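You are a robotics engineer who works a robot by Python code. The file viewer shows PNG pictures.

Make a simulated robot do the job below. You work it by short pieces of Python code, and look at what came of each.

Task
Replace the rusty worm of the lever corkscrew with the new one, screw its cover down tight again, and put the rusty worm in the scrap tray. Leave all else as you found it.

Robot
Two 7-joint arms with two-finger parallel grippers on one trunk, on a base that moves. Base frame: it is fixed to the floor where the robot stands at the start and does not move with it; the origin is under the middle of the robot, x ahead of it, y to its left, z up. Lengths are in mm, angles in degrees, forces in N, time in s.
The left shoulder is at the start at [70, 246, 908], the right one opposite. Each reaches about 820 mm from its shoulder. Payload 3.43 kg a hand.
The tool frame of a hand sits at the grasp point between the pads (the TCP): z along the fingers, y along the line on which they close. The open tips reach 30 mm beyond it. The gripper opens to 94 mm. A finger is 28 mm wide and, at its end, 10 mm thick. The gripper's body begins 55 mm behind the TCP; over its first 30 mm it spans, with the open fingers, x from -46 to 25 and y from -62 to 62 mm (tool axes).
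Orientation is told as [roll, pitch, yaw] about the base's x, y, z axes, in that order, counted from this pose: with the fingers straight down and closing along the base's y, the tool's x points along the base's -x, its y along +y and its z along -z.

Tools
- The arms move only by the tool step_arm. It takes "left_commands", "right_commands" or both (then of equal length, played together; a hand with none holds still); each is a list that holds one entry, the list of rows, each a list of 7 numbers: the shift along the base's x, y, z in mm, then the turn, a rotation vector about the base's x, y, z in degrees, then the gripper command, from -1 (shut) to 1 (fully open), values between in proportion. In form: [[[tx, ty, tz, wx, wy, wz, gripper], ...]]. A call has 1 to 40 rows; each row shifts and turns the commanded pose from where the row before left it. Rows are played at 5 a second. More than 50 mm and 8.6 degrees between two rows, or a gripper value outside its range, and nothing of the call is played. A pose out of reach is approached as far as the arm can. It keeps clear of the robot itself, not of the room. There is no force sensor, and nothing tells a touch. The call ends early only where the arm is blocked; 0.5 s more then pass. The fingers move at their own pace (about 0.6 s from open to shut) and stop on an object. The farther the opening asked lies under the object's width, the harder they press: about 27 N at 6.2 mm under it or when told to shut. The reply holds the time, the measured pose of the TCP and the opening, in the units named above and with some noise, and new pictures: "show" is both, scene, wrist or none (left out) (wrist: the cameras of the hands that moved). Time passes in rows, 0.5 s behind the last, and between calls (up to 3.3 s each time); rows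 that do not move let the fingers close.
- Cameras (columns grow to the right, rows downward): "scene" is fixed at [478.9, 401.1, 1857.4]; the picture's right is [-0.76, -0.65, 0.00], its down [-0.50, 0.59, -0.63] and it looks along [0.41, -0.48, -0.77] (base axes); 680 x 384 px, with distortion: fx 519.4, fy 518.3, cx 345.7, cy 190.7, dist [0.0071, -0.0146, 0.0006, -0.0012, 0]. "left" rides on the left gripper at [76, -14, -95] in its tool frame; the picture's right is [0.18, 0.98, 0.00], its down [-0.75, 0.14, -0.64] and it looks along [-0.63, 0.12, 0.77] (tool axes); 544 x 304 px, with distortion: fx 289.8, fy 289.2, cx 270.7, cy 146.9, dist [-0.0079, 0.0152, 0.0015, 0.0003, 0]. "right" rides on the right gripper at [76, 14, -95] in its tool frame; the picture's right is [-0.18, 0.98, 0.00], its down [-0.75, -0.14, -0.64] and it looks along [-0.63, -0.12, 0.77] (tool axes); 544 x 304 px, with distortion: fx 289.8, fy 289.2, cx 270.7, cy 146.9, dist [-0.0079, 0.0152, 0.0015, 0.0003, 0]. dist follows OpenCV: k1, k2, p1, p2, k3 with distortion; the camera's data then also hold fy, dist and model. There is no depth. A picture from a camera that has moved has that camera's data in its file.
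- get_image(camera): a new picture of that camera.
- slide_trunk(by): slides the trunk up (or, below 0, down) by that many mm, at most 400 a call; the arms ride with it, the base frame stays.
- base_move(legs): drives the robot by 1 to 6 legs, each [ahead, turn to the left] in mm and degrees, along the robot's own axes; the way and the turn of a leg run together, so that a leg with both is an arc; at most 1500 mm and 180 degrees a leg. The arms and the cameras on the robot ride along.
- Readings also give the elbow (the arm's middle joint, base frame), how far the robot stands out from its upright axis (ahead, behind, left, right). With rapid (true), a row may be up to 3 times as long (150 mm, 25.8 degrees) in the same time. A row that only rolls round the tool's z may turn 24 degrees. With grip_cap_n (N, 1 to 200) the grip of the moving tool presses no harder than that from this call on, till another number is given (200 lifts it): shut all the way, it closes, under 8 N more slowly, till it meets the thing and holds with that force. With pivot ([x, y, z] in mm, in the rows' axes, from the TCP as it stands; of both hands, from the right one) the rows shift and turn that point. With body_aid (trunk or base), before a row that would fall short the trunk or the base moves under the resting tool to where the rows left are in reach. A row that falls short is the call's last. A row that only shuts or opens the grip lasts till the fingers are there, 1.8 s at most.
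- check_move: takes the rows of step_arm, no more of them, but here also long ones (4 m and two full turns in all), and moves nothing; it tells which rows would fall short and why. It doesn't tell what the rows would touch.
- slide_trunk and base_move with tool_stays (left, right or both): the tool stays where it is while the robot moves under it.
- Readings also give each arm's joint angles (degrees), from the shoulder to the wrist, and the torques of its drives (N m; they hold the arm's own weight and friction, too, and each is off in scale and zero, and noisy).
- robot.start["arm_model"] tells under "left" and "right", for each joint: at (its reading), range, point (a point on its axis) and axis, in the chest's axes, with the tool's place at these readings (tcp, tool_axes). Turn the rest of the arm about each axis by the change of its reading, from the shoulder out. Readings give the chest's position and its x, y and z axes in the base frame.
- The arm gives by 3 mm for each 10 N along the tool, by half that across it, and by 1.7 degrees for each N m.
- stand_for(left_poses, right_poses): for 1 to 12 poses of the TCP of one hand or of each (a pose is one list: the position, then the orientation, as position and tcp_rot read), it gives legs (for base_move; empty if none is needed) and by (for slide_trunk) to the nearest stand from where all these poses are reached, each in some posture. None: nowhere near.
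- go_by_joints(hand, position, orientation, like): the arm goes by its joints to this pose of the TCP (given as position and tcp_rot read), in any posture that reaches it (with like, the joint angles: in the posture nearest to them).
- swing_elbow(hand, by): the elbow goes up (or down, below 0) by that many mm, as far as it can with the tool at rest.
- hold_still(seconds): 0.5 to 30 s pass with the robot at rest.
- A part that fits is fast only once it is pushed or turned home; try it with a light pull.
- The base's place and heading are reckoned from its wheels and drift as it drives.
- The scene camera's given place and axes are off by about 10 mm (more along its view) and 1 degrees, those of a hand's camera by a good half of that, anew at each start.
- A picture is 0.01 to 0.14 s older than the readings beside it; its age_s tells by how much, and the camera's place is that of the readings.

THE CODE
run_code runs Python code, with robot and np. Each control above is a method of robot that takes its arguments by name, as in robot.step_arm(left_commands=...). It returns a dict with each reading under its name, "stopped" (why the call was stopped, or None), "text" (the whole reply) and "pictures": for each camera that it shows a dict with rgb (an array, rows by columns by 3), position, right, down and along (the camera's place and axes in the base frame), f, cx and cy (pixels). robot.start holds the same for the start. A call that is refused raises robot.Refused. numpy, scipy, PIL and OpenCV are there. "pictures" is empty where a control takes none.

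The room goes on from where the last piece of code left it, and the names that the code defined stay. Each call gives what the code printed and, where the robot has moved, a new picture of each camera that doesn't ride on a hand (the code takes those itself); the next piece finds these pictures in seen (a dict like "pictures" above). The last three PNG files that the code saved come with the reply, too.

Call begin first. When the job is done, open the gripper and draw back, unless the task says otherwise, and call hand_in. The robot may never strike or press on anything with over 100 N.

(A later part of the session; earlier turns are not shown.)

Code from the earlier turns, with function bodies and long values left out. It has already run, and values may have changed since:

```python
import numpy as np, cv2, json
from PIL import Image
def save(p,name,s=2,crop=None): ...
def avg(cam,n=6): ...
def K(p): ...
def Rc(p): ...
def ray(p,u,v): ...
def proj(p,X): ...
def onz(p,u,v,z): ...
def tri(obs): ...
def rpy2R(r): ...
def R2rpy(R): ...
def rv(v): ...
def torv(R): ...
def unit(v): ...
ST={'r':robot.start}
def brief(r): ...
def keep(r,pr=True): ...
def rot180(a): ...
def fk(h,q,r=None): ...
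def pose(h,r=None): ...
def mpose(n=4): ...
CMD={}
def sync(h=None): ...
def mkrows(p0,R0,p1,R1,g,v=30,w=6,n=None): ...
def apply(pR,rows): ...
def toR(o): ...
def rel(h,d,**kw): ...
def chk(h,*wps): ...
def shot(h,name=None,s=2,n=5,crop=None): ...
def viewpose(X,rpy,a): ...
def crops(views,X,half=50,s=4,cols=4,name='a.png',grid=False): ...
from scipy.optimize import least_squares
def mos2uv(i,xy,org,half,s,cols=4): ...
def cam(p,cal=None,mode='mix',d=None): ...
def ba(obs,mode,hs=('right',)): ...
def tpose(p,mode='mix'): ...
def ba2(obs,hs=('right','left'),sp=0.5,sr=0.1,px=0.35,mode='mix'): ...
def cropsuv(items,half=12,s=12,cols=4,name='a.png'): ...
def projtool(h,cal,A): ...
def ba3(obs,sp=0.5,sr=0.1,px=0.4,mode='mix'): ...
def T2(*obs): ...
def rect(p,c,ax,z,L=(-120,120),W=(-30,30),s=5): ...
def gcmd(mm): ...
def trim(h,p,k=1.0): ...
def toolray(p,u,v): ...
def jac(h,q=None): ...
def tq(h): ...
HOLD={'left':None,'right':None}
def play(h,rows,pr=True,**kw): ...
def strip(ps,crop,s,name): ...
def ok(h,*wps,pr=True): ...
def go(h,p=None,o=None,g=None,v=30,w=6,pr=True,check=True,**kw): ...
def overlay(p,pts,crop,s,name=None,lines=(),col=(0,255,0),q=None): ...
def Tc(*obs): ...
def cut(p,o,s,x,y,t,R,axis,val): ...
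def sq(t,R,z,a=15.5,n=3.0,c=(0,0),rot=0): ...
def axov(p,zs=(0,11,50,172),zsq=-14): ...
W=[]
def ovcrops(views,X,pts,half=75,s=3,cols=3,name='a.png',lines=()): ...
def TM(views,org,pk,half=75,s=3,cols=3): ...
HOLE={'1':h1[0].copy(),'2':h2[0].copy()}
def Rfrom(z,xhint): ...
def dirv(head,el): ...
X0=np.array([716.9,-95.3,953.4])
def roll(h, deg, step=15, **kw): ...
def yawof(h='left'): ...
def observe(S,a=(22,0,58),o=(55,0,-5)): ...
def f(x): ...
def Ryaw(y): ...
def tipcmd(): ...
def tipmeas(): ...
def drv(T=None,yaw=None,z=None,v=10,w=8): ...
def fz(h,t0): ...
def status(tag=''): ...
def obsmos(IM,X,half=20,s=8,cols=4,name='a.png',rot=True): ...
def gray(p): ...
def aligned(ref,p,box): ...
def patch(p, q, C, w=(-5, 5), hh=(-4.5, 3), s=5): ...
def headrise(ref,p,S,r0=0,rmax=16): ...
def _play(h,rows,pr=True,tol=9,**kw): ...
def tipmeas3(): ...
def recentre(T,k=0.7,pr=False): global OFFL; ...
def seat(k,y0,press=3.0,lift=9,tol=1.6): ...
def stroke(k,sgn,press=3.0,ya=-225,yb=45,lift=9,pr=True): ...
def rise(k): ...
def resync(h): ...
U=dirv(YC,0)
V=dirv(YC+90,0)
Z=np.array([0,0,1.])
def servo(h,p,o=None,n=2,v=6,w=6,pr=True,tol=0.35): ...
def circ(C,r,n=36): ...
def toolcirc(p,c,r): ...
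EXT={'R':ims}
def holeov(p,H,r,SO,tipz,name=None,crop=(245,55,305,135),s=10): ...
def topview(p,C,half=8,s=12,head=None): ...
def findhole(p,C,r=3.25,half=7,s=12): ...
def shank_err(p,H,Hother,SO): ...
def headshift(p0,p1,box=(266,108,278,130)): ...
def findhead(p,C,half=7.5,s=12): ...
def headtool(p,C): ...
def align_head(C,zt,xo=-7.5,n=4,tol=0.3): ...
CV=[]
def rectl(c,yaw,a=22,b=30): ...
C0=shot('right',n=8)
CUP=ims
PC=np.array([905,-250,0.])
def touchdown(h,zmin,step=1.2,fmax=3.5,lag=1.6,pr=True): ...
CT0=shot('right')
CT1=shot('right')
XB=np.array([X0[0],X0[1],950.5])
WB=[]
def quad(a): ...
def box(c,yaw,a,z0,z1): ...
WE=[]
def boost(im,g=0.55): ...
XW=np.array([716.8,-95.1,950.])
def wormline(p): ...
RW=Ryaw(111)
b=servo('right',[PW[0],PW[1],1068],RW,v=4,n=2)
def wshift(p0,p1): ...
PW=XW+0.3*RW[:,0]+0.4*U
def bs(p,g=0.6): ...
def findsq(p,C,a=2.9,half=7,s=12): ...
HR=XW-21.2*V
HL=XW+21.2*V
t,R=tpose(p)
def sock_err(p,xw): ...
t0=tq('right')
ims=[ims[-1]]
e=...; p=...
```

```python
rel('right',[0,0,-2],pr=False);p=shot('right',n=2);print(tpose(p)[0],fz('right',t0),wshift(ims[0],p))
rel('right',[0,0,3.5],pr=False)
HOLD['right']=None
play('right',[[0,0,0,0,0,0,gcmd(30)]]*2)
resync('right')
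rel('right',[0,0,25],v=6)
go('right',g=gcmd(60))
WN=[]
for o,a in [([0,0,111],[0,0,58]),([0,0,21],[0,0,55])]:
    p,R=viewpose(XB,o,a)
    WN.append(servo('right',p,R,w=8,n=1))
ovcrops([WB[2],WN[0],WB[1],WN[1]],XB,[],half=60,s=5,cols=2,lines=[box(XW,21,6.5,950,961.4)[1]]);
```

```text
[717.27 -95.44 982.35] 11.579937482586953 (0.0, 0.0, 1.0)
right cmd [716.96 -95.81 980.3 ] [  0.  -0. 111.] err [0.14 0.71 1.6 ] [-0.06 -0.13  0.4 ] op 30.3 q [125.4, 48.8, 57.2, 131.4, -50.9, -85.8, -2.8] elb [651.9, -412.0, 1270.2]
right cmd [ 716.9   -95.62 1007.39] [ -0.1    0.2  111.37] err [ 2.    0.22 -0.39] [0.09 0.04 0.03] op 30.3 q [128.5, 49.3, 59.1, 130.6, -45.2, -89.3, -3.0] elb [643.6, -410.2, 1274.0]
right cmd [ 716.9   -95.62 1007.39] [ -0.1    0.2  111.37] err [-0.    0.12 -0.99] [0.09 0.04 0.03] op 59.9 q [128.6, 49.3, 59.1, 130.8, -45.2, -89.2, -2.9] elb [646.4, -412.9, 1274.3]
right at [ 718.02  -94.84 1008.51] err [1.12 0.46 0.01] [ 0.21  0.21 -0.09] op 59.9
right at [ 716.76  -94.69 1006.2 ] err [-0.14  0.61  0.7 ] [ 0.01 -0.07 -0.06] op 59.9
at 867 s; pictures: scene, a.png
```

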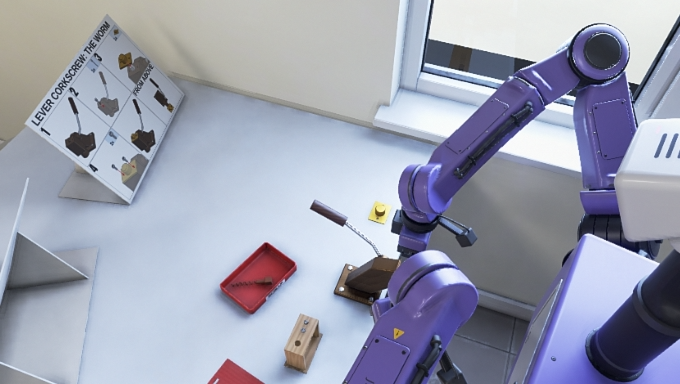

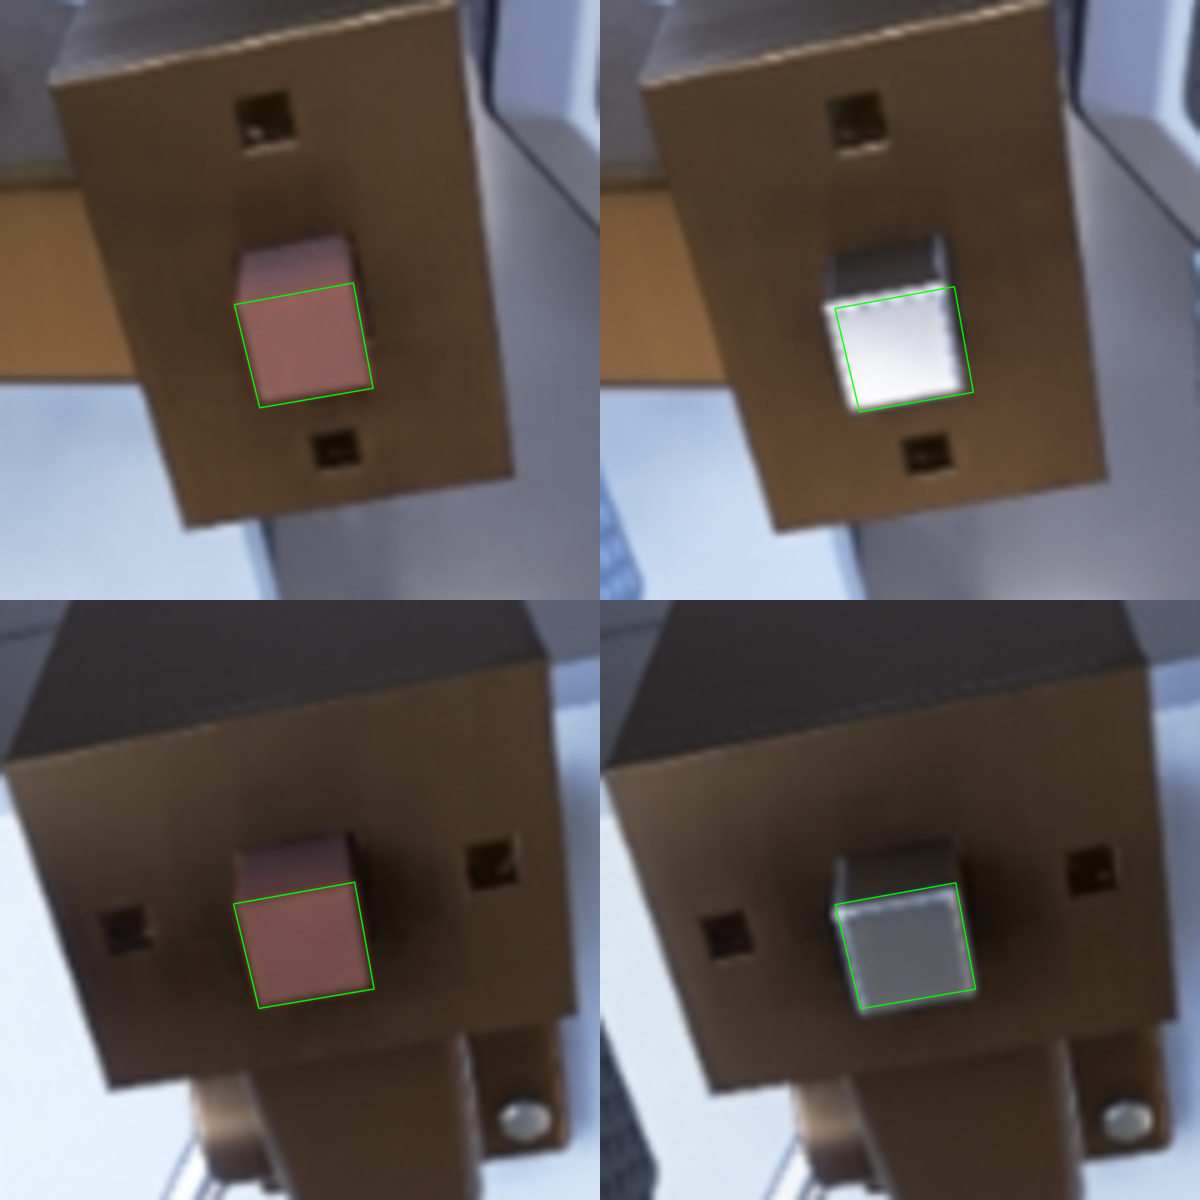

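```python
go('right',[740,-130,1045],[0,0,21],v=20)
go('right',[PC[0]-20,PC[1]+10,1000],v=25)
t,R=tpose(CT1);PCv=np.array([t[0],t[1],803.8])
a=servo('right',[PCv[0],PCv[1],868],[0,0,21],v=15)
def edge_fit(p,C,yaw=21.,a=21.6,b=29.35,sides='NFLR',srch=2.5,chan=None,pr=False):
    # rectangle edges in the plane z=C[2]; returns centre and yaw
    q=cam(p);img=p['rgb'].astype(np.float32);f=(img[...,0]+img[...,1])/2-img[...,2] if chan is None else chan(img)
    C=np.array(C,float)
    for it in range(2):
        u=dirv(yaw,0);v=dirv(yaw+90,0);A=[];y=[];w=[]
        for sd,(n,tv,d,L) in dict(N=(-u,v,a,b),F=(u,v,a,b),L=(v,u,b,a),R=(-v,u,b,a)).items():
            if sd not in sides: continue
            rng=sides[sd] if isinstance(sides,dict) else (-L+2,L-2)
            for s in np.arange(rng[0],rng[1],1.5):
                o=np.arange(-srch,srch+.01,.1);X=C+tv*s+n*(d+o[:,None]);pr_=0
                for ds in [-.5,0,.5]:
                    uv=proj(q,X+tv*ds).astype(np.float32);pr_=pr_+cv2.remap(f,uv[None,:,0],uv[None,:,1],cv2.INTER_CUBIC)[0]
                if uv[:,1].min()<1: continue
                g=-np.gradient(cv2.GaussianBlur(pr_[None],(0,0),2)[0]);i=g.argmax()
                if i in(0,len(o)-1): continue
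                A.append([n[0],n[1],np.cross(Z,tv*s)@n]);y.append(o[i]);w.append(sd)
        A=np.array(A);y=np.array(y);s_=least_squares(lambda x:A@x-y,[0,0,0],loss='soft_l1',f_scale=.2);C=C+[s_.x[0],s_.x[1],0];yaw+=np.degrees(s_.x[2])
    if pr: print({k:(round(float(np.median(-s_.fun[np.array(w)==k])),2),w.count(k)) for k in set(w)})
    return C,yaw
print(edge_fit(a,PCv,pr=True));print(edge_fit(CV[0],X0,pr=True));print([edge_fit(p,X0,pr=True) for p in W])
Image.fromarray(topview(a,PCv,36,12)[0]).save('a.png')
```

```text
right cmd [ 740. -130. 1045.] [ 0.  0. 21.] err [ 1.  -0.8  0.8] [ 0.04 -0.09  0.  ] op 59.9 q [150.3, 47.3, 40.7, 127.9, -34.6, -83.8, 71.1] elb [598.2, -418.9, 1329.9]
right cmd [ 885. -240. 1000.] [ 0.  0. 21.] err [-0.   0.1  0.4] [-0.09 -0.04  0.  ] op 59.9 q [135.5, 52.7, 36.6, 100.3, -41.0, -86.4, 45.5] elb [626.5, -431.8, 1276.2]
right at [ 904.26 -249.73  869.05] err [-0.52  0.46  1.05] [ 0.04 -0.1   0.  ] op 59.9
{'N': (0.03, 37), 'L': (-0.01, 27), 'R': (-0.0, 27), 'F': (0.08, 37)}
(array([ 904.73, -249.37,  803.8 ]), np.float64(20.505034711176812))
{'N': (0.12, 37), 'L': (0.08, 27), 'R': (0.09, 27), 'F': (0.3, 37)}
(array([717.  , -95.02, 953.4 ]), np.float64(20.993856107732185))
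{'N': (0.3, 37), 'L': (0.29, 27), 'R': (0.61, 27), 'F': (0.2, 37)}
{'N': (0.22, 37), 'L': (-0.08, 27), 'R': (-0.01, 27), 'F': (0.28, 37)}
{'N': (-0.11, 37), 'L': (0.85, 27), 'R': (0.45, 27), 'F': (-0.18, 37)}
{'N': (0.3, 37), 'L': (0.2, 27), 'R': (0.29, 27), 'F': (0.3, 37)}
{'N': (-0.03, 37), 'L': (0.1, 27), 'R': (0.09, 27), 'F': (-0.07, 37)}
[(array([716.93, -95.2 , 953.4 ]), np.float64(20.418061005303294)), (array([716.37, -95.46, 953.4 ]), np.float64(21.099748844979175)), (array([717.21, -95.29, 953.4 ]), np.float64(21.1323814625412)), (array([717.13, -94.91, 953.4 ]), np.float64(21.107668079457234)), (array([716.67, -95.72, 953.4 ]), np.float64(20.86432703447419))]
at 874 s; pictures: scene, a.png
```

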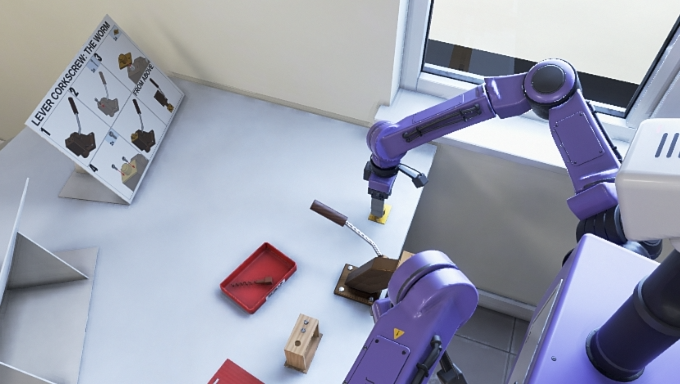

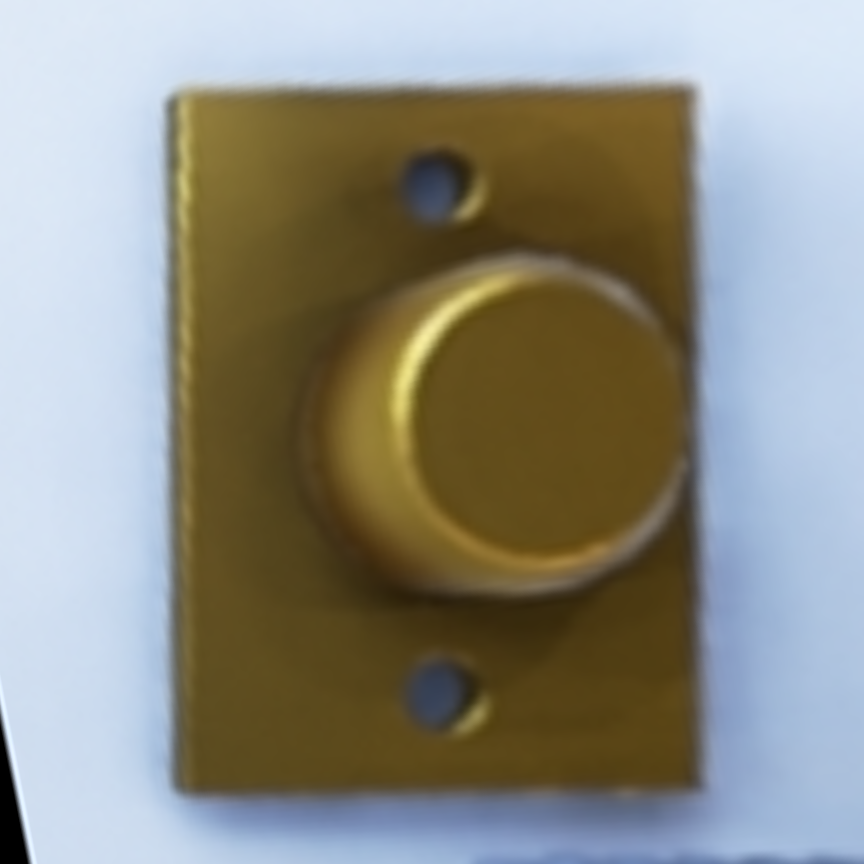

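```python
PCv,yc=edge_fit(a,PCv)
go('right',g=gcmd(38))
b=servo('right',[PCv[0],PCv[1],836.6],[0,0,yc],v=5,n=2)
play('right',[[0,0,0,0,0,0,-1]]*3,grip_cap_n=16)
keep(robot.hold_still(seconds=0.5),False)
C1=shot('right',n=6);print(ST['r']['right_opening'],tpose(C1)[0])
assert 20<ST['r']['right_opening']<30
HOLD['right']=ST['r']['right_opening']
rel('right',[0,0,15],v=3)
C2=shot('right',n=6)
def cover_in_tool(p,dz):
    t,R=tpose(p);C=t+R@np.array([0,0,dz]);y0=R2rpy(R)[2]
    Cc,yy=edge_fit(p,C,y0,sides=dict(N=(-27,27),L=(-20,-8),R=(-20,-8)),pr=True);return R.T@(Cc-t),yy-y0
dz0=tpose(C0)[0][2]-953.4;dz1=tpose(C1)[0][2]-803.8;print(dz0,dz1)
for p,dz in [(CUP[-1],32.7),(CT0,32.7),(C1,dz1),(C2,dz1)]: print(cover_in_tool(p,dz))
go('right',[PCv[0],PCv[1],960],v=12)
go('right',[830,-220,1040],[0,0,21],v=15)
go('right',[XW[0],XW[1],1035],[0,0,21],v=15)
C3=servo('right',[XW[0],XW[1],1003],[0,0,21],v=5)
strip([CUP[3],C3],(195,0,355,170),4,'a.png')
```

```text
right cmd [ 904.78 -250.19  868.  ] [ 0.  0. 21.] err [-0.18  0.39  1.4 ] [ 0.04 -0.09  0.  ] op 38.0 q [116.2, 49.2, 36.8, 92.6, -53.1, -68.0, 37.7] elb [666.0, -412.1, 1229.6]
right at [ 904.53 -248.7   835.47] err [-0.2   0.67 -1.13] [-0.04  0.    0.02] op 38.0
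right cmd [ 904.73 -249.37  836.6 ] [ 0.    0.   20.51] err [-0.13  0.97 -0.8 ] [-0.   -0.   -0.01] op 25.8 q [111.2, 47.7, 37.5, 90.2, -55.4, -64.2, 37.2] elb [674.0, -405.3, 1212.7]
25.8 [ 904.76 -248.85  835.94]
right cmd [ 904.73 -249.37  851.6 ] [ 0.    0.   20.51] err [-0.43 -0.43  0.2 ] [ 0.04 -0.09 -0.01] op 25.8 q [113.8, 48.4, 37.0, 91.5, -54.3, -66.0, 37.8] elb [668.8, -409.6, 1219.7]
33.86363777072404 32.13594832133117
{'N': (0.0, 36), 'L': (0.02, 8), 'R': (-0.02, 8)}
(array([ 0.6 ,  0.04, 32.7 ]), np.float64(-0.22896889979011092))
{'N': (0.0, 36), 'L': (0.01, 8), 'R': (-0.01, 8)}
(array([ 1.06,  0.18, 32.7 ]), np.float64(-0.02213177902187624))
{'N': (-0.01, 36), 'L': (-0.19, 8), 'R': (-0.21, 8)}
(array([ 1.15,  0.3 , 32.14]), np.float64(0.3706852561897769))
{'N': (-0.01, 36), 'L': (-0.19, 8), 'R': (-0.21, 8)}
(array([ 1.54,  0.27, 32.14]), np.float64(0.28719149927716003))
right cmd [ 904.73 -249.37  960.  ] [ 0.    0.   20.51] err [-0.63 -0.13  0.6 ] [-0.   -0.   -0.01] op 25.8 q [128.6, 51.6, 37.4, 95.8, -44.4, -81.6, 41.9] elb [642.4, -427.0, 1262.6]
right cmd [ 830. -220. 1040.] [ 0.  0. 21.] err [ 1.   1.8 -0.9] [-0.15 -0.17 -0.  ] op 25.8 q [146.8, 55.8, 35.1, 112.5, -37.5, -91.8, 55.4] elb [591.4, -450.5, 1289.4]
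right cmd [ 716.8  -95.1 1035. ] [ 0.  0. 21.] err [ 0.  -0.2  1.2] [-0.12 -0.26 -0.  ] op 25.8 q [148.3, 40.8, 44.3, 129.9, -34.8, -78.1, 75.5] elb [606.9, -389.5, 1344.3]
right at [ 716.45  -94.55 1001.99] err [-0.35  0.55 -1.01] [-0.02 -0.1  -0.02] op 25.8
at 892 s; pictures: scene, a.png
```

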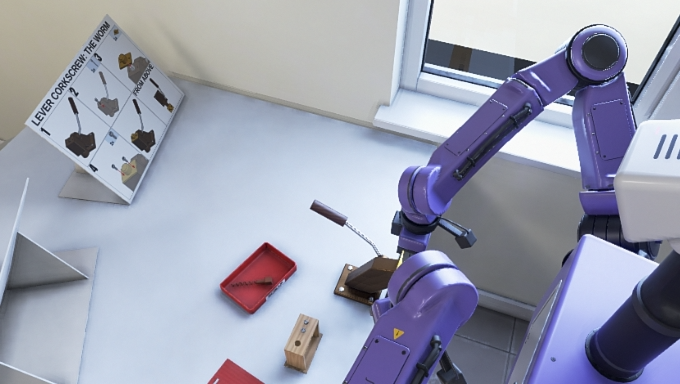

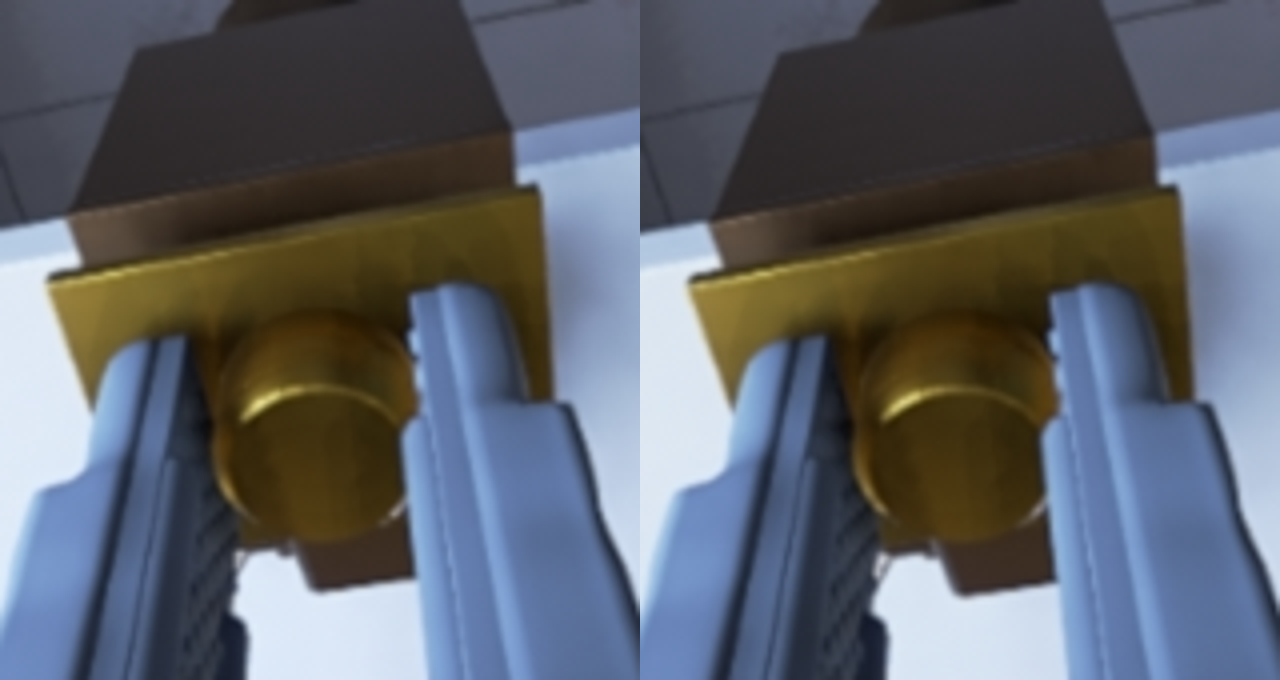

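```python
from scipy.optimize import minimize
from scipy.ndimage import map_coordinates
def gmag(p,sig=0.9):
    g=cv2.GaussianBlur(np.sqrt(p['rgb'].astype(np.float32)),(0,0),sig)
    return np.sqrt(np.sqrt((cv2.Sobel(g,-1,1,0)**2+cv2.Sobel(g,-1,0,1)**2).sum(2)))
def samp(G,uv): return map_coordinates(G,[uv[:,1],uv[:,0]],order=1,mode='nearest')
def reg(ref,p,X,c,free=(0,1,2),groups=None):
    # shift (u,v,yaw about c) that carries the points X as seen in ref onto p
    a=samp(gmag(ref),proj(cam(ref),X));G=gmag(p);q=cam(p);groups=groups or [np.arange(len(X))]
    def cost(x):
        d=np.zeros(3);d[list(free)]=x;Y=(X-c)@rv([0,0,d[2]]).T+c+d[0]*U+d[1]*V;b=samp(G,proj(q,Y))
        return -np.mean([np.corrcoef(a[g],b[g])[0,1] for g in groups])
    best=min((minimize(cost,np.zeros(len(free))+s,method='Nelder-Mead',options=dict(xatol=.01,fatol=1e-5,initial_simplex=np.vstack([np.zeros(len(free)),np.eye(len(free))*.7])+s)) for s in [0,-1,1]),key=lambda r:r.fun)
    return best.x,-best.fun
o,d=ray(cam(C0),(98+352)/2/3+195,(57+7)/2/3);P_=o+d*((XW-21.6*U-o)@U)/(d@U);print('front face bottom',P_);zb=P_[2]
def grid(us,vs,zs): return np.array([[XW[0],XW[1],0]+U*u+V*v+Z*z for u in us for v in vs for z in zs])
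Xs=[grid([-21.6],np.arange(-33,-25.5,.3),np.arange(915,944,2.)),grid([-21.6],np.arange(25.5,33,.3),np.arange(915,944,2.)),np.vstack([grid([-21.6],np.arange(-26,-18,1.),np.arange(zb-9,zb+9,.7)),grid([-21.6],np.arange(18,26,1.),np.arange(zb-9,zb+9,.7))])]
XBODY=np.vstack(Xs);n_=np.cumsum([0]+[len(x) for x in Xs]);GB=[np.arange(n_[i],n_[i+1]) for i in range(3)]
def cover_err(p):
    x,c=reg(C0,p,XBODY,XW,(0,1),GB)     # apparent shift of the body in this picture's frame
    t,R=tpose(p);t0_,R0_=tpose(C0);home=t0_+R0_@np.array([0.6,0.04,32.7])+x[0]*U+x[1]*V
    ci,dy=cover_in_tool_q(p,32.7);now=t+R@ci;e=home-now
    return np.array([e@U,e@V,e[2]]),round(c,2),round(R2rpy(R)[2]+dy-(R2rpy(R0_)[2]-0.23),2)
def cover_in_tool_q(p,dz):
    t,R=tpose(p);C=t+R@np.array([0,0,dz]);y0=R2rpy(R)[2]
    Cc,yy=edge_fit(p,C,y0,sides=dict(N=(-27,27),L=(-20,-8),R=(-20,-8)));return R.T@(Cc-t),yy-y0
print([cover_in_tool_q(p,32.7) for p in CUP+[C3]])
for p in CUP[:3]+[C3]: print(cover_err(p))
```

```text
front face bottom [ 696.21 -101.74  873.71]
[(array([ 0.58,  0.02, 32.7 ]), np.float64(-0.2868821054841)), (array([ 0.55, -0.01, 32.7 ]), np.float64(-0.40603669006803855)), (array([ 0.53, -0.01, 32.7 ]), np.float64(-0.44489360642623055)), (array([ 0.58,  0.04, 32.7 ]), np.float64(-0.2590585415310258)), (array([ 0.6 ,  0.04, 32.7 ]), np.float64(-0.22896889979011092)), (array([ 0.47,  0.09, 32.7 ]), np.float64(0.09044077701443598))]
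(array([-0.02,  0.02,  0.  ]), np.float64(1.0), np.float64(-0.06))
(array([ 0.35, -1.14, -2.07]), np.float64(0.99), np.float64(-0.18))
(array([ 0.43, -0.77, -6.99]), np.float64(0.94), np.float64(-0.15))
(array([  0.66,  -0.56, -14.73]), np.float64(0.66), np.float64(0.01))
at 892 s; pictures: none, as the robot has not moved
```

```python
go('right',o=[0,0,20.8],pr=False)
p=shot('right',n=4);t0=tq('right')
for i in range(14):
    e,c,dy=cover_err(p);z=tpose(p)[0][2];F=fz('right',t0);print('z %.1f F %.1f'%(z,F),e,c,dy)
    if F>4: break
    if z<988.6 and np.hypot(e[0],e[1])<0.3: break
    dz=max(-3.0,(987.9-z)*0.7)
    k=0.7 if c>0.85 else 0.4
    rel('right',k*e[0]*U+k*e[1]*V+dz*Z,v=2,pr=False);p=shot('right',n=4)
strip([C0,p],(195,0,355,170),4,'a.png')
```

```text
z 1002.5 F -0.0 [  0.42  -0.58 -15.27] 0.66 0.11
z 1000.1 F 1.7 [  0.08  -0.46 -12.82] 0.67 -0.1
z 996.6 F 0.3 [ 0.81 -0.8  -9.29] 0.9 -0.06
z 993.3 F 1.4 [ 0.14  0.15 -6.03] 0.9 -0.01
z 990.9 F 1.3 [-0.31  0.26 -3.61] 0.95 -0.13
z 989.1 F 1.7 [-0.59  0.36 -1.88] 0.97 -0.03
z 988.9 F 1.6 [-0.62  0.44 -1.59] 0.97 -0.13
z 986.9 F 0.9 [-0.03  0.22  0.34] 0.99 0.19
at 896 s; pictures: scene, a.png
```

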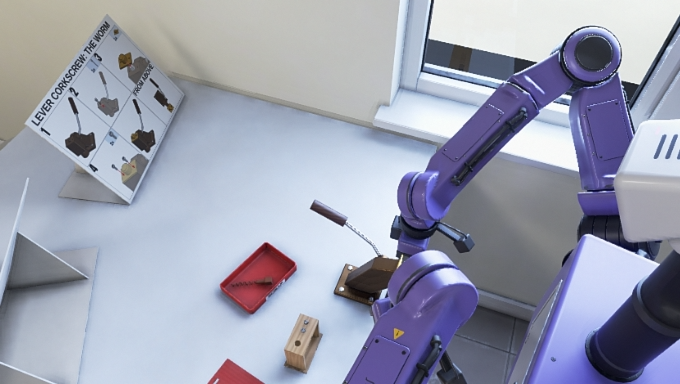

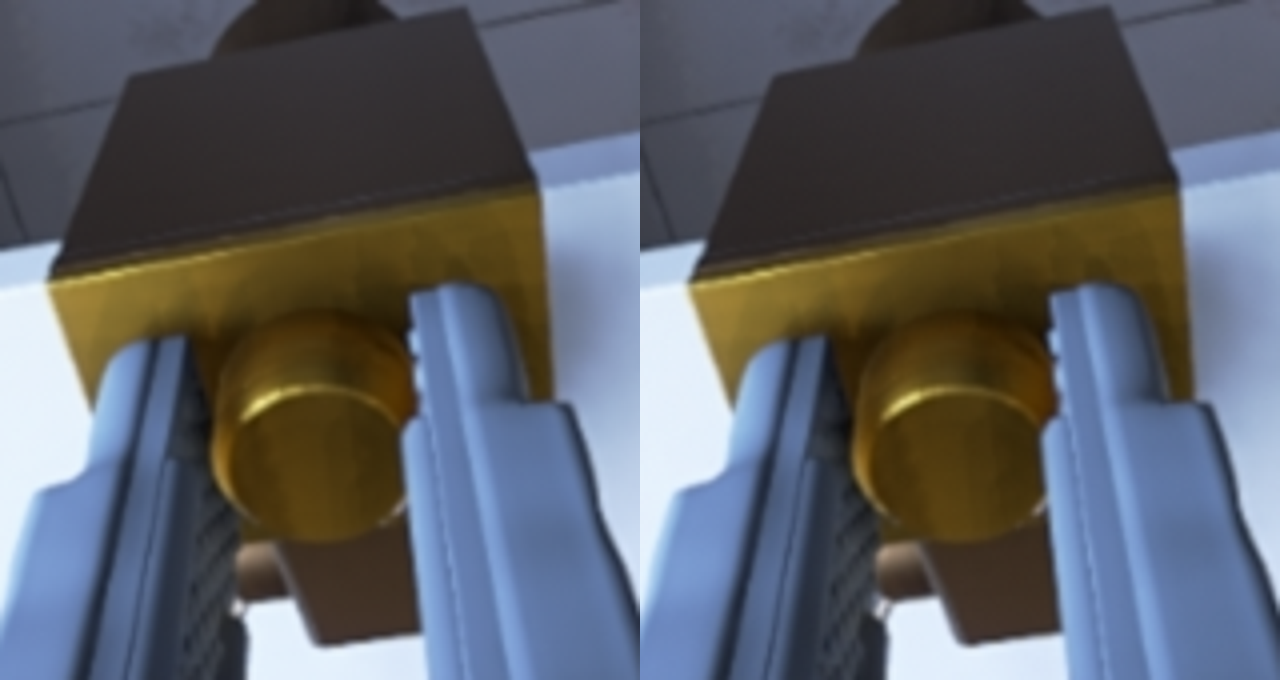

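```python
for i in range(4):
    rel('right',0.15*V*(i==0)-0.9*Z,pr=False);p=shot('right',n=4);e,c,dy=cover_err(p);F=fz('right',t0);print('z %.1f F %.1f'%(tpose(p)[0][2],F),e,c,dy)
    if F>3.0: break
HOLD['right']=None
play('right',[[0,0,0,0,0,0,gcmd(40)]]*2)
resync('right');rel('right',[0,0,25],v=5);go('right',g=gcmd(70),pr=False)
def topdown_views():
    out=[]
    for o,a in [([0,25,21],[15,0,55]),([0,0,21],[0,0,58]),([0,0,111],[0,0,58]),([0,25,111],[15,0,55])]:
        p,R=viewpose(XB,o,a);go('right',p,R,w=8,pr=False);out.append(shot('right',n=8));trim('right',out[-1],0.3)
    return out
WCV=topdown_views()
Image.fromarray(np.vstack([np.hstack([boost(topview(p,X0,33,10)[0],.7) for p in WCV[i:i+2]]) for i in [0,2]])).save('a.png')
print([edge_fit(p,X0) for p in WCV])
```

```text
z 986.9 F 2.0 [ 0.08 -0.03  0.39] 0.99 0.33
z 986.5 F 3.5 [-0.21  0.13  0.77] 0.99 -0.29
right cmd [716.6  -95.15 985.58] [ 0.   0.  20.8] err [ 0.6   0.45 -2.28] [-0.04  0.09 -0.2 ] op 40.9 q [142.0, 38.9, 41.6, 131.2, -45.0, -70.2, 76.9] elb [629.0, -379.5, 1332.1]
right cmd [ 716.8   -94.82 1008.91] [-0.    0.01 20.64] err [-0.1   0.62  0.59] [-0.03  0.09 -0.14] op 40.9 q [144.5, 40.2, 43.5, 130.7, -40.3, -74.4, 76.8] elb [622.6, -386.2, 1338.2]
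[(array([716.69, -94.86, 953.4 ]), np.float64(20.679031346216345)), (array([716.66, -95.16, 953.4 ]), np.float64(20.581855675946642)), (array([717.24, -96.16, 953.4 ]), np.float64(20.867648016313186)), (array([717.23, -95.18, 953.4 ]), np.float64(20.33114784062143))]
at 907 s; pictures: scene, a.png
```

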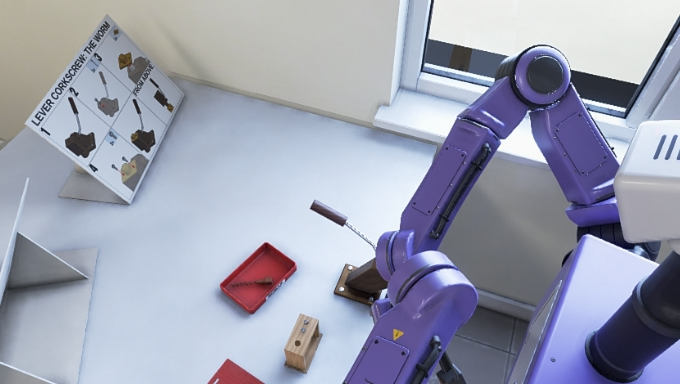

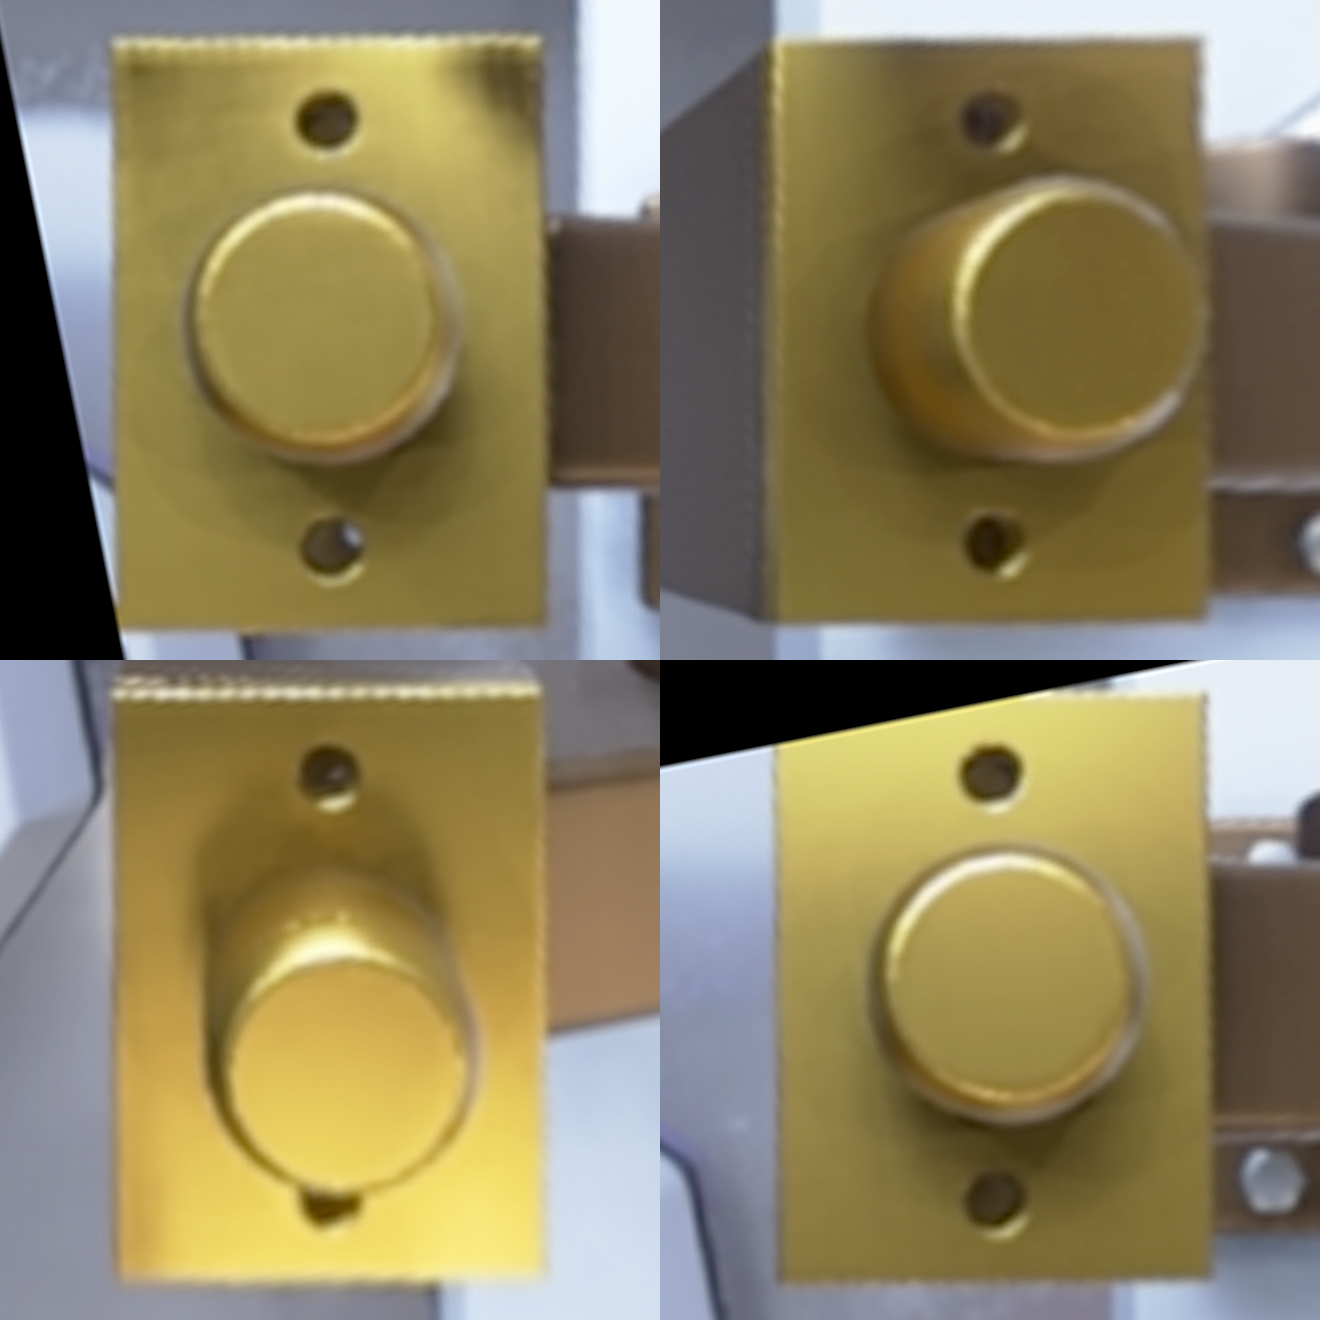

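```python
go('right',[730,-80,1045],[0,0,111],v=20,g=gcmd(18))
resync('left');go('left',[560,260,1250],[0,0,10],v=25)
def fetch(key):
    H=HOLE[key];PG=H-7.5*V;C=np.array([H[0],H[1],883.9])
    go('right',[PG[0],PG[1],1020],[0,0,111],v=25,g=gcmd(18),pr=False)
    servo('right',[PG[0],PG[1],925],[0,0,111],v=15,n=1)
    p=align_head(C,914,n=3);t0=tq('right')
    p=align_head(C,910.0,n=7);print('F',fz('right',t0))
    return p,C
G3,C=fetch('1')
overlay(G3,[],(225,60,325,160),7,'a.png',lines=[toolcirc(G3,[-7.5,0,tpose(G3)[0][2]-883.9],4.2)]);
```

```text
right cmd [ 730.  -80. 1045.] [  0.   0. 111.] err [-0.  -0.1  0.7] [0.06 0.13 0.1 ] op 27.8 q [131.3, 46.1, 62.0, 125.4, -37.3, -92.9, -3.7] elb [645.8, -402.6, 1292.9]
left cmd [ 560.  260. 1250.] [ 0.  0. 10.] err [ 1.1 -0.9  0.2] [-0.08 -0.12  0.1 ] op 30.2 q [159.8, 64.3, 72.9, 123.5, 19.2, -144.8, 122.8] elb [372.0, 498.4, 1297.4]
right at [816.27 100.15 924.44] err [ 0.32  0.46 -0.56] [-0.01  0.1   0.09] op 17.7
head in tool [-7.04 -0.82 40.54] 73 z 924.44
head in tool [-7.38  0.5  32.38] 78 z 916.28
head in tool [-7.73 -0.27 31.56] 74 z 915.45
head in tool [-7.73 -0.27 31.56] 74 z 915.45
head in tool [-7.84  0.4  27.27] 81 z 911.18
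head in tool [-6.72  0.27 26.03] 80 z 909.92
head in tool [-6.73  0.33 26.03] 81 z 909.93
head in tool [-6.67 -0.22 25.98] 85 z 909.88
head in tool [-7.03 -0.03 25.75] 84 z 909.65
F 1.4471727708183455
at 920 s; pictures: scene, a.png
```

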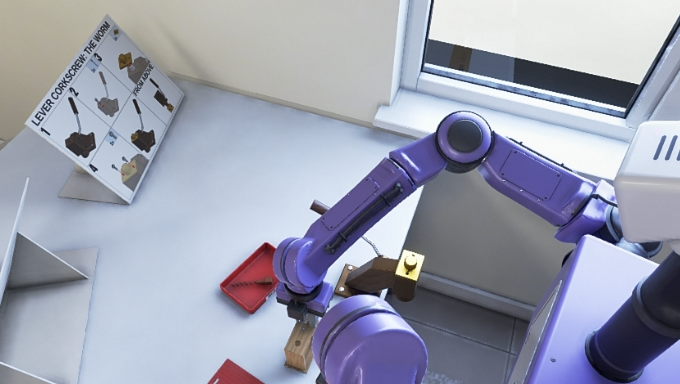

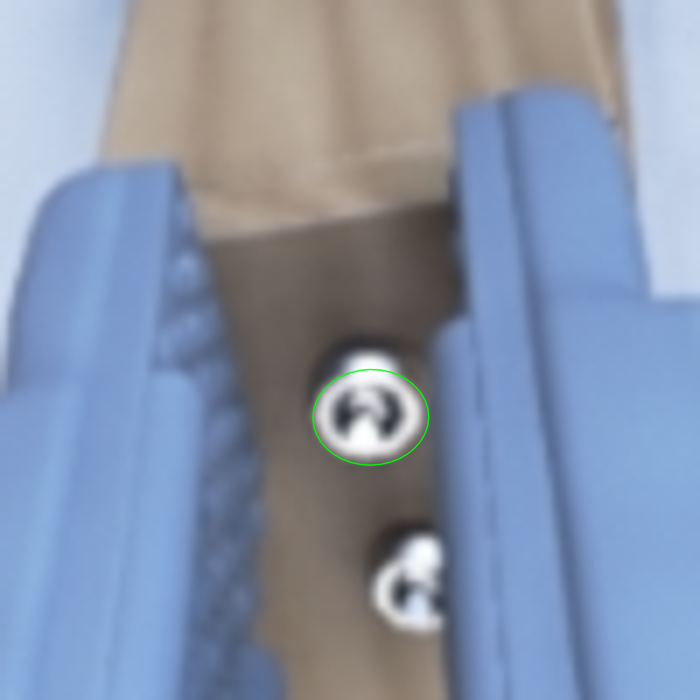

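```python
def take():
    play('right',[[0,0,0,0,0,0,-1]]*3,grip_cap_n=12)
    keep(robot.hold_still(seconds=0.5),False)
    G4=shot('right');print(ST['r']['right_opening'],tpose(G4)[0]);t0=tq('right')
    assert 6<ST['r']['right_opening']<10
    HOLD['right']=ST['r']['right_opening'];ims=[G4]
    for d in [3,4,5,8,10]:
        rel('right',[0,0,d],v=1.5,pr=False);ims.append(shot('right'));print(round(fz('right',t0),1),headshift(G4,ims[-1]),ST['r']['right_opening'])
    return ims
ims=take();TK1=ims
strip(ims+[EXT['R'][-1]],(252,70,287,135),6,'a.png')
```

```text
right cmd [816.32  98.29 909.74] [  0.   0. 111.] err [ 1.98  1.51 -0.84] [-0.04  0.09  0.1 ] op 8.2 q [104.8, 6.2, 62.1, 81.2, -47.2, -79.8, -11.3] elb [720.9, -202.5, 1219.6]
8.1 [817.43  99.98 909.22]
-1.3 (0.0, 0.0, 0.99) 8.1
-0.4 (0.0, 0.0, 0.97) 8.1
-0.8 (0.0, 0.0, 0.93) 8.1
-1.0 (0.0, 0.20000000000000018, 0.84) 8.1
-1.0 (0.0, 0.20000000000000018, 0.74) 8.1
at 928 s; pictures: scene, a.png
```

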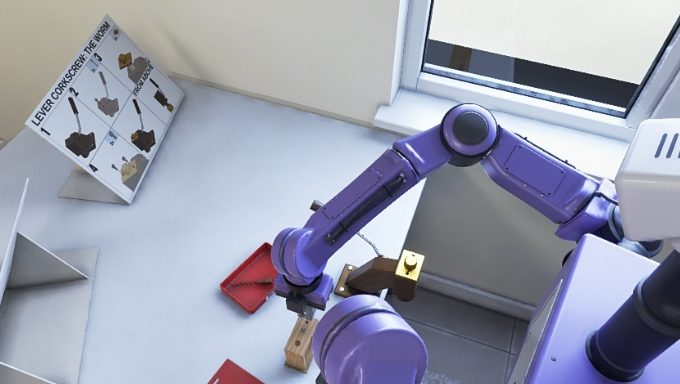

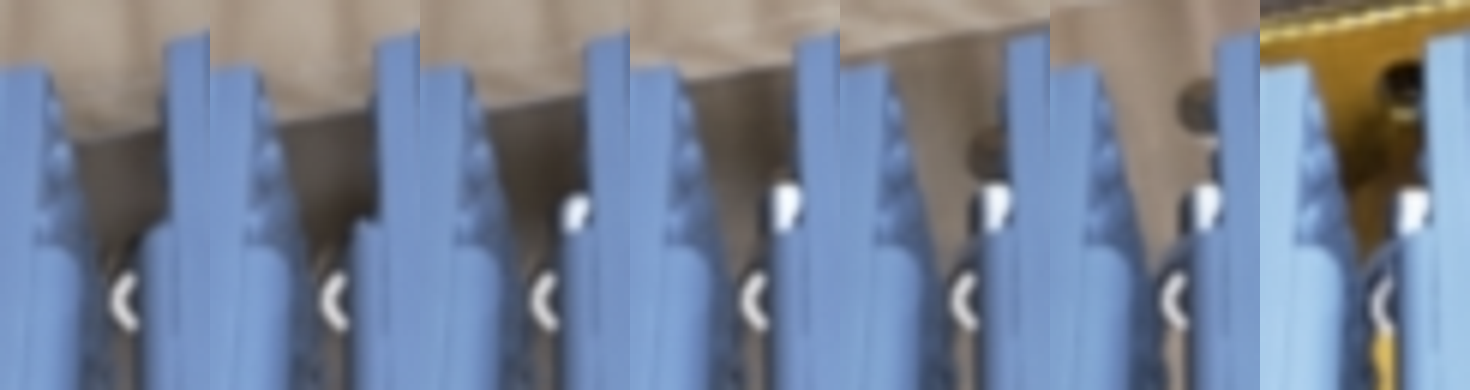

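```python
SO=np.array([-7.3,0,40.2])
rel('right',[0,0,100],v=15)
HC={'L':X0+21.2*V,'R':X0-21.2*V}
R=Ryaw(-69);PH=HC['L']-R@np.array([SO[0],0,0]);print(PH)
go('right',[760,10,1045],[0,0,20],v=15,w=6)
go('right',[PH[0],PH[1],1035],R,v=15,w=6)
K1=servo('right',[PH[0],PH[1],1020],R,v=5)
K2=servo('right',[PH[0],PH[1],998],R,v=4)
Image.fromarray(np.hstack([boost(topview(p,X0+10*V,33,10)[0],.8) for p in [K1,K2]])).save('a.png')
Image.fromarray(np.hstack([holeov(p,HC['L'],3.25,SO,0,s=9) for p in [K1,K2]])).save('b.png')
```

```text
right cmd [ 816.32   98.29 1039.74] [  0.   0. 111.] err [ 0.98  0.41 -0.54] [-0.04  0.09  0.1 ] op 8.1 q [116.3, 8.6, 68.8, 81.0, -32.7, -94.5, -8.2] elb [703.5, -212.8, 1279.8]
[706.69 -68.69 953.4 ]
right cmd [ 760.   10. 1045.] [-0.  0. 20.] err [ 2.3  1.  -1.2] [-0.09 -0.03  0.1 ] op 8.1 q [143.2, 15.1, 46.9, 107.8, -21.3, -72.2, 68.9] elb [633.3, -262.3, 1372.9]
right cmd [ 706.69  -68.69 1035.  ] [  0.   0. -69.] err [ 0.41  2.89 -2.4 ] [ 0.26 -0.11  0.1 ] op 8.1 q [168.8, 6.7, 26.9, 128.6, -1.4, -52.8, 129.4] elb [522.4, -248.6, 1441.0]
right at [ 706.72  -68.49 1019.95] err [ 0.04  0.2  -0.05] [ 0.18 -0.07 -0.01] op 8.1
right at [705.91 -68.7  997.75] err [-0.77 -0.01 -0.25] [ 0.08  0.01 -0.03] op 8.1
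at 941 s; pictures: scene, a.png, b.png
```

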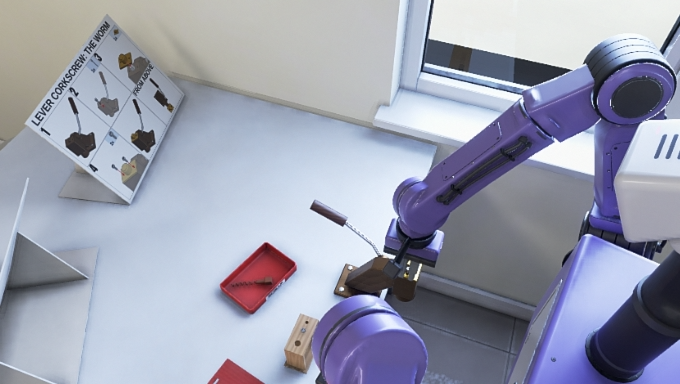

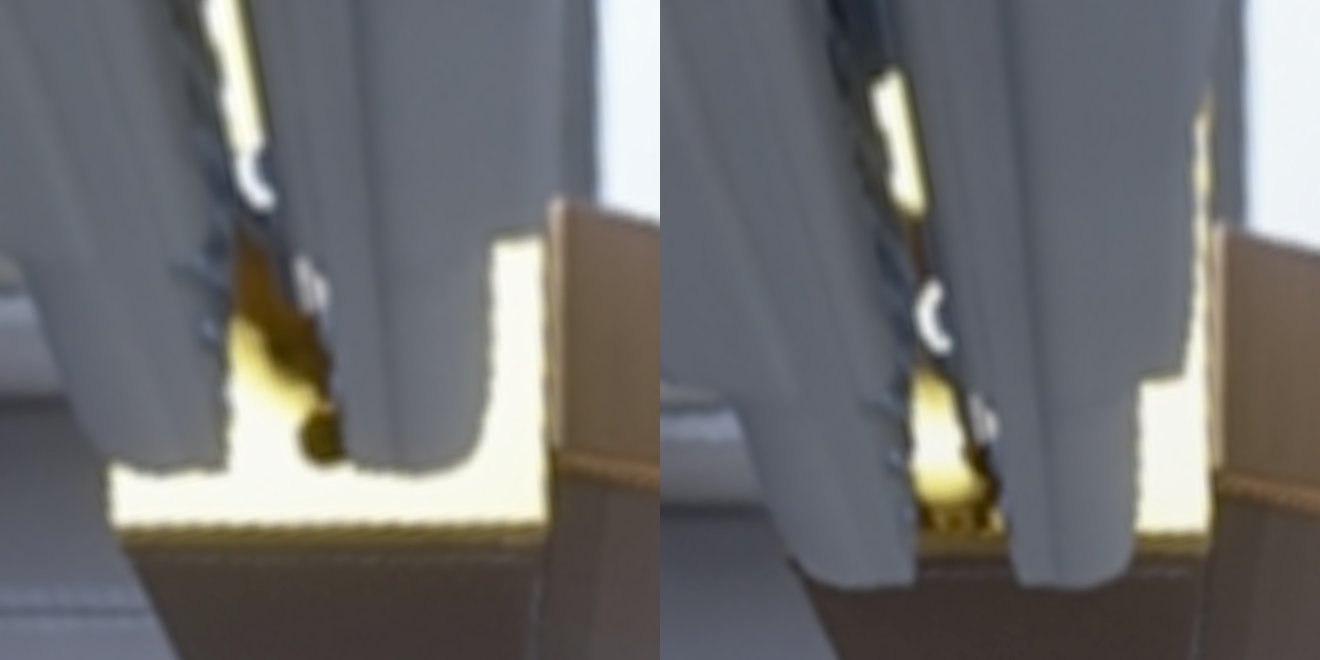

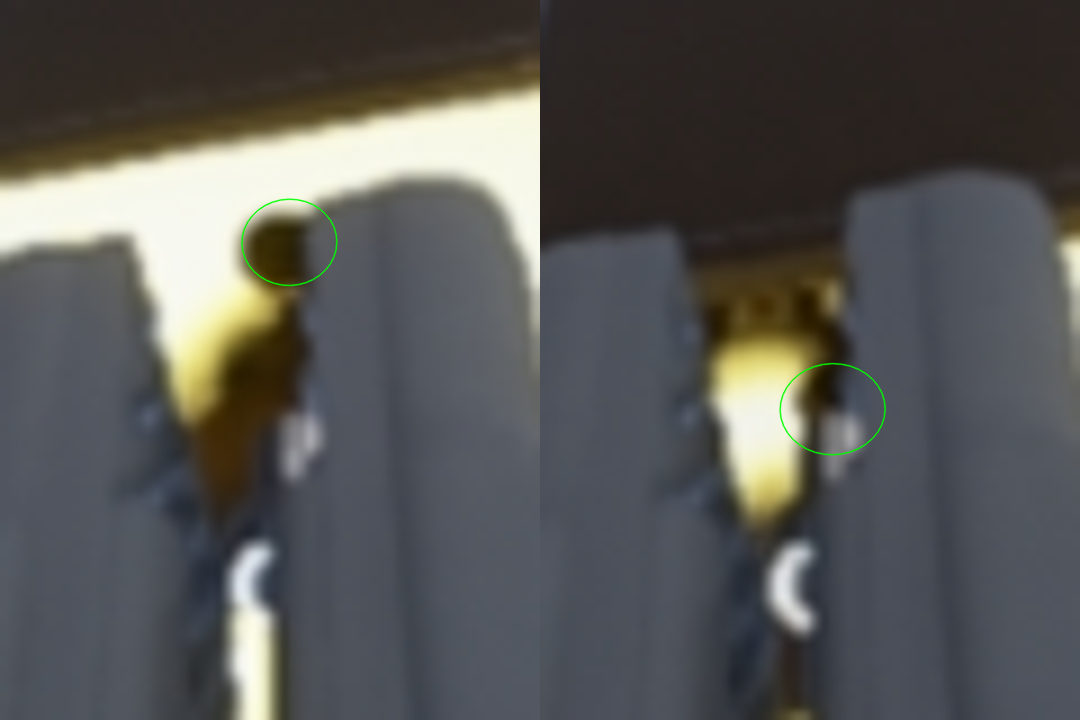

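```python
strip([bs(EXT['L'][0]),bs(K2)],(190,0,370,140),4,'a.png')
def faceview(p,side,s=8):
    a,b=np.meshgrid(np.arange(-30,30,1/s),np.arange(960,860,-1/s));sg=1 if side=='L' else -1
    X=np.array([XW[0],XW[1],0])+sg*29.35*V+a[...,None]*U+b[...,None]*Z;uv=proj(cam(p),X.reshape(-1,3)).reshape(a.shape+(2,)).astype(np.float32)
    return boost(cv2.remap(p['rgb'],uv[...,0],uv[...,1],cv2.INTER_CUBIC))
Image.fromarray(np.hstack([faceview(p,'L') for p in [EXT['L'][0],K2,K1]])).save('b.png')
```

```text
at 941 s; pictures: a.png, b.png
```

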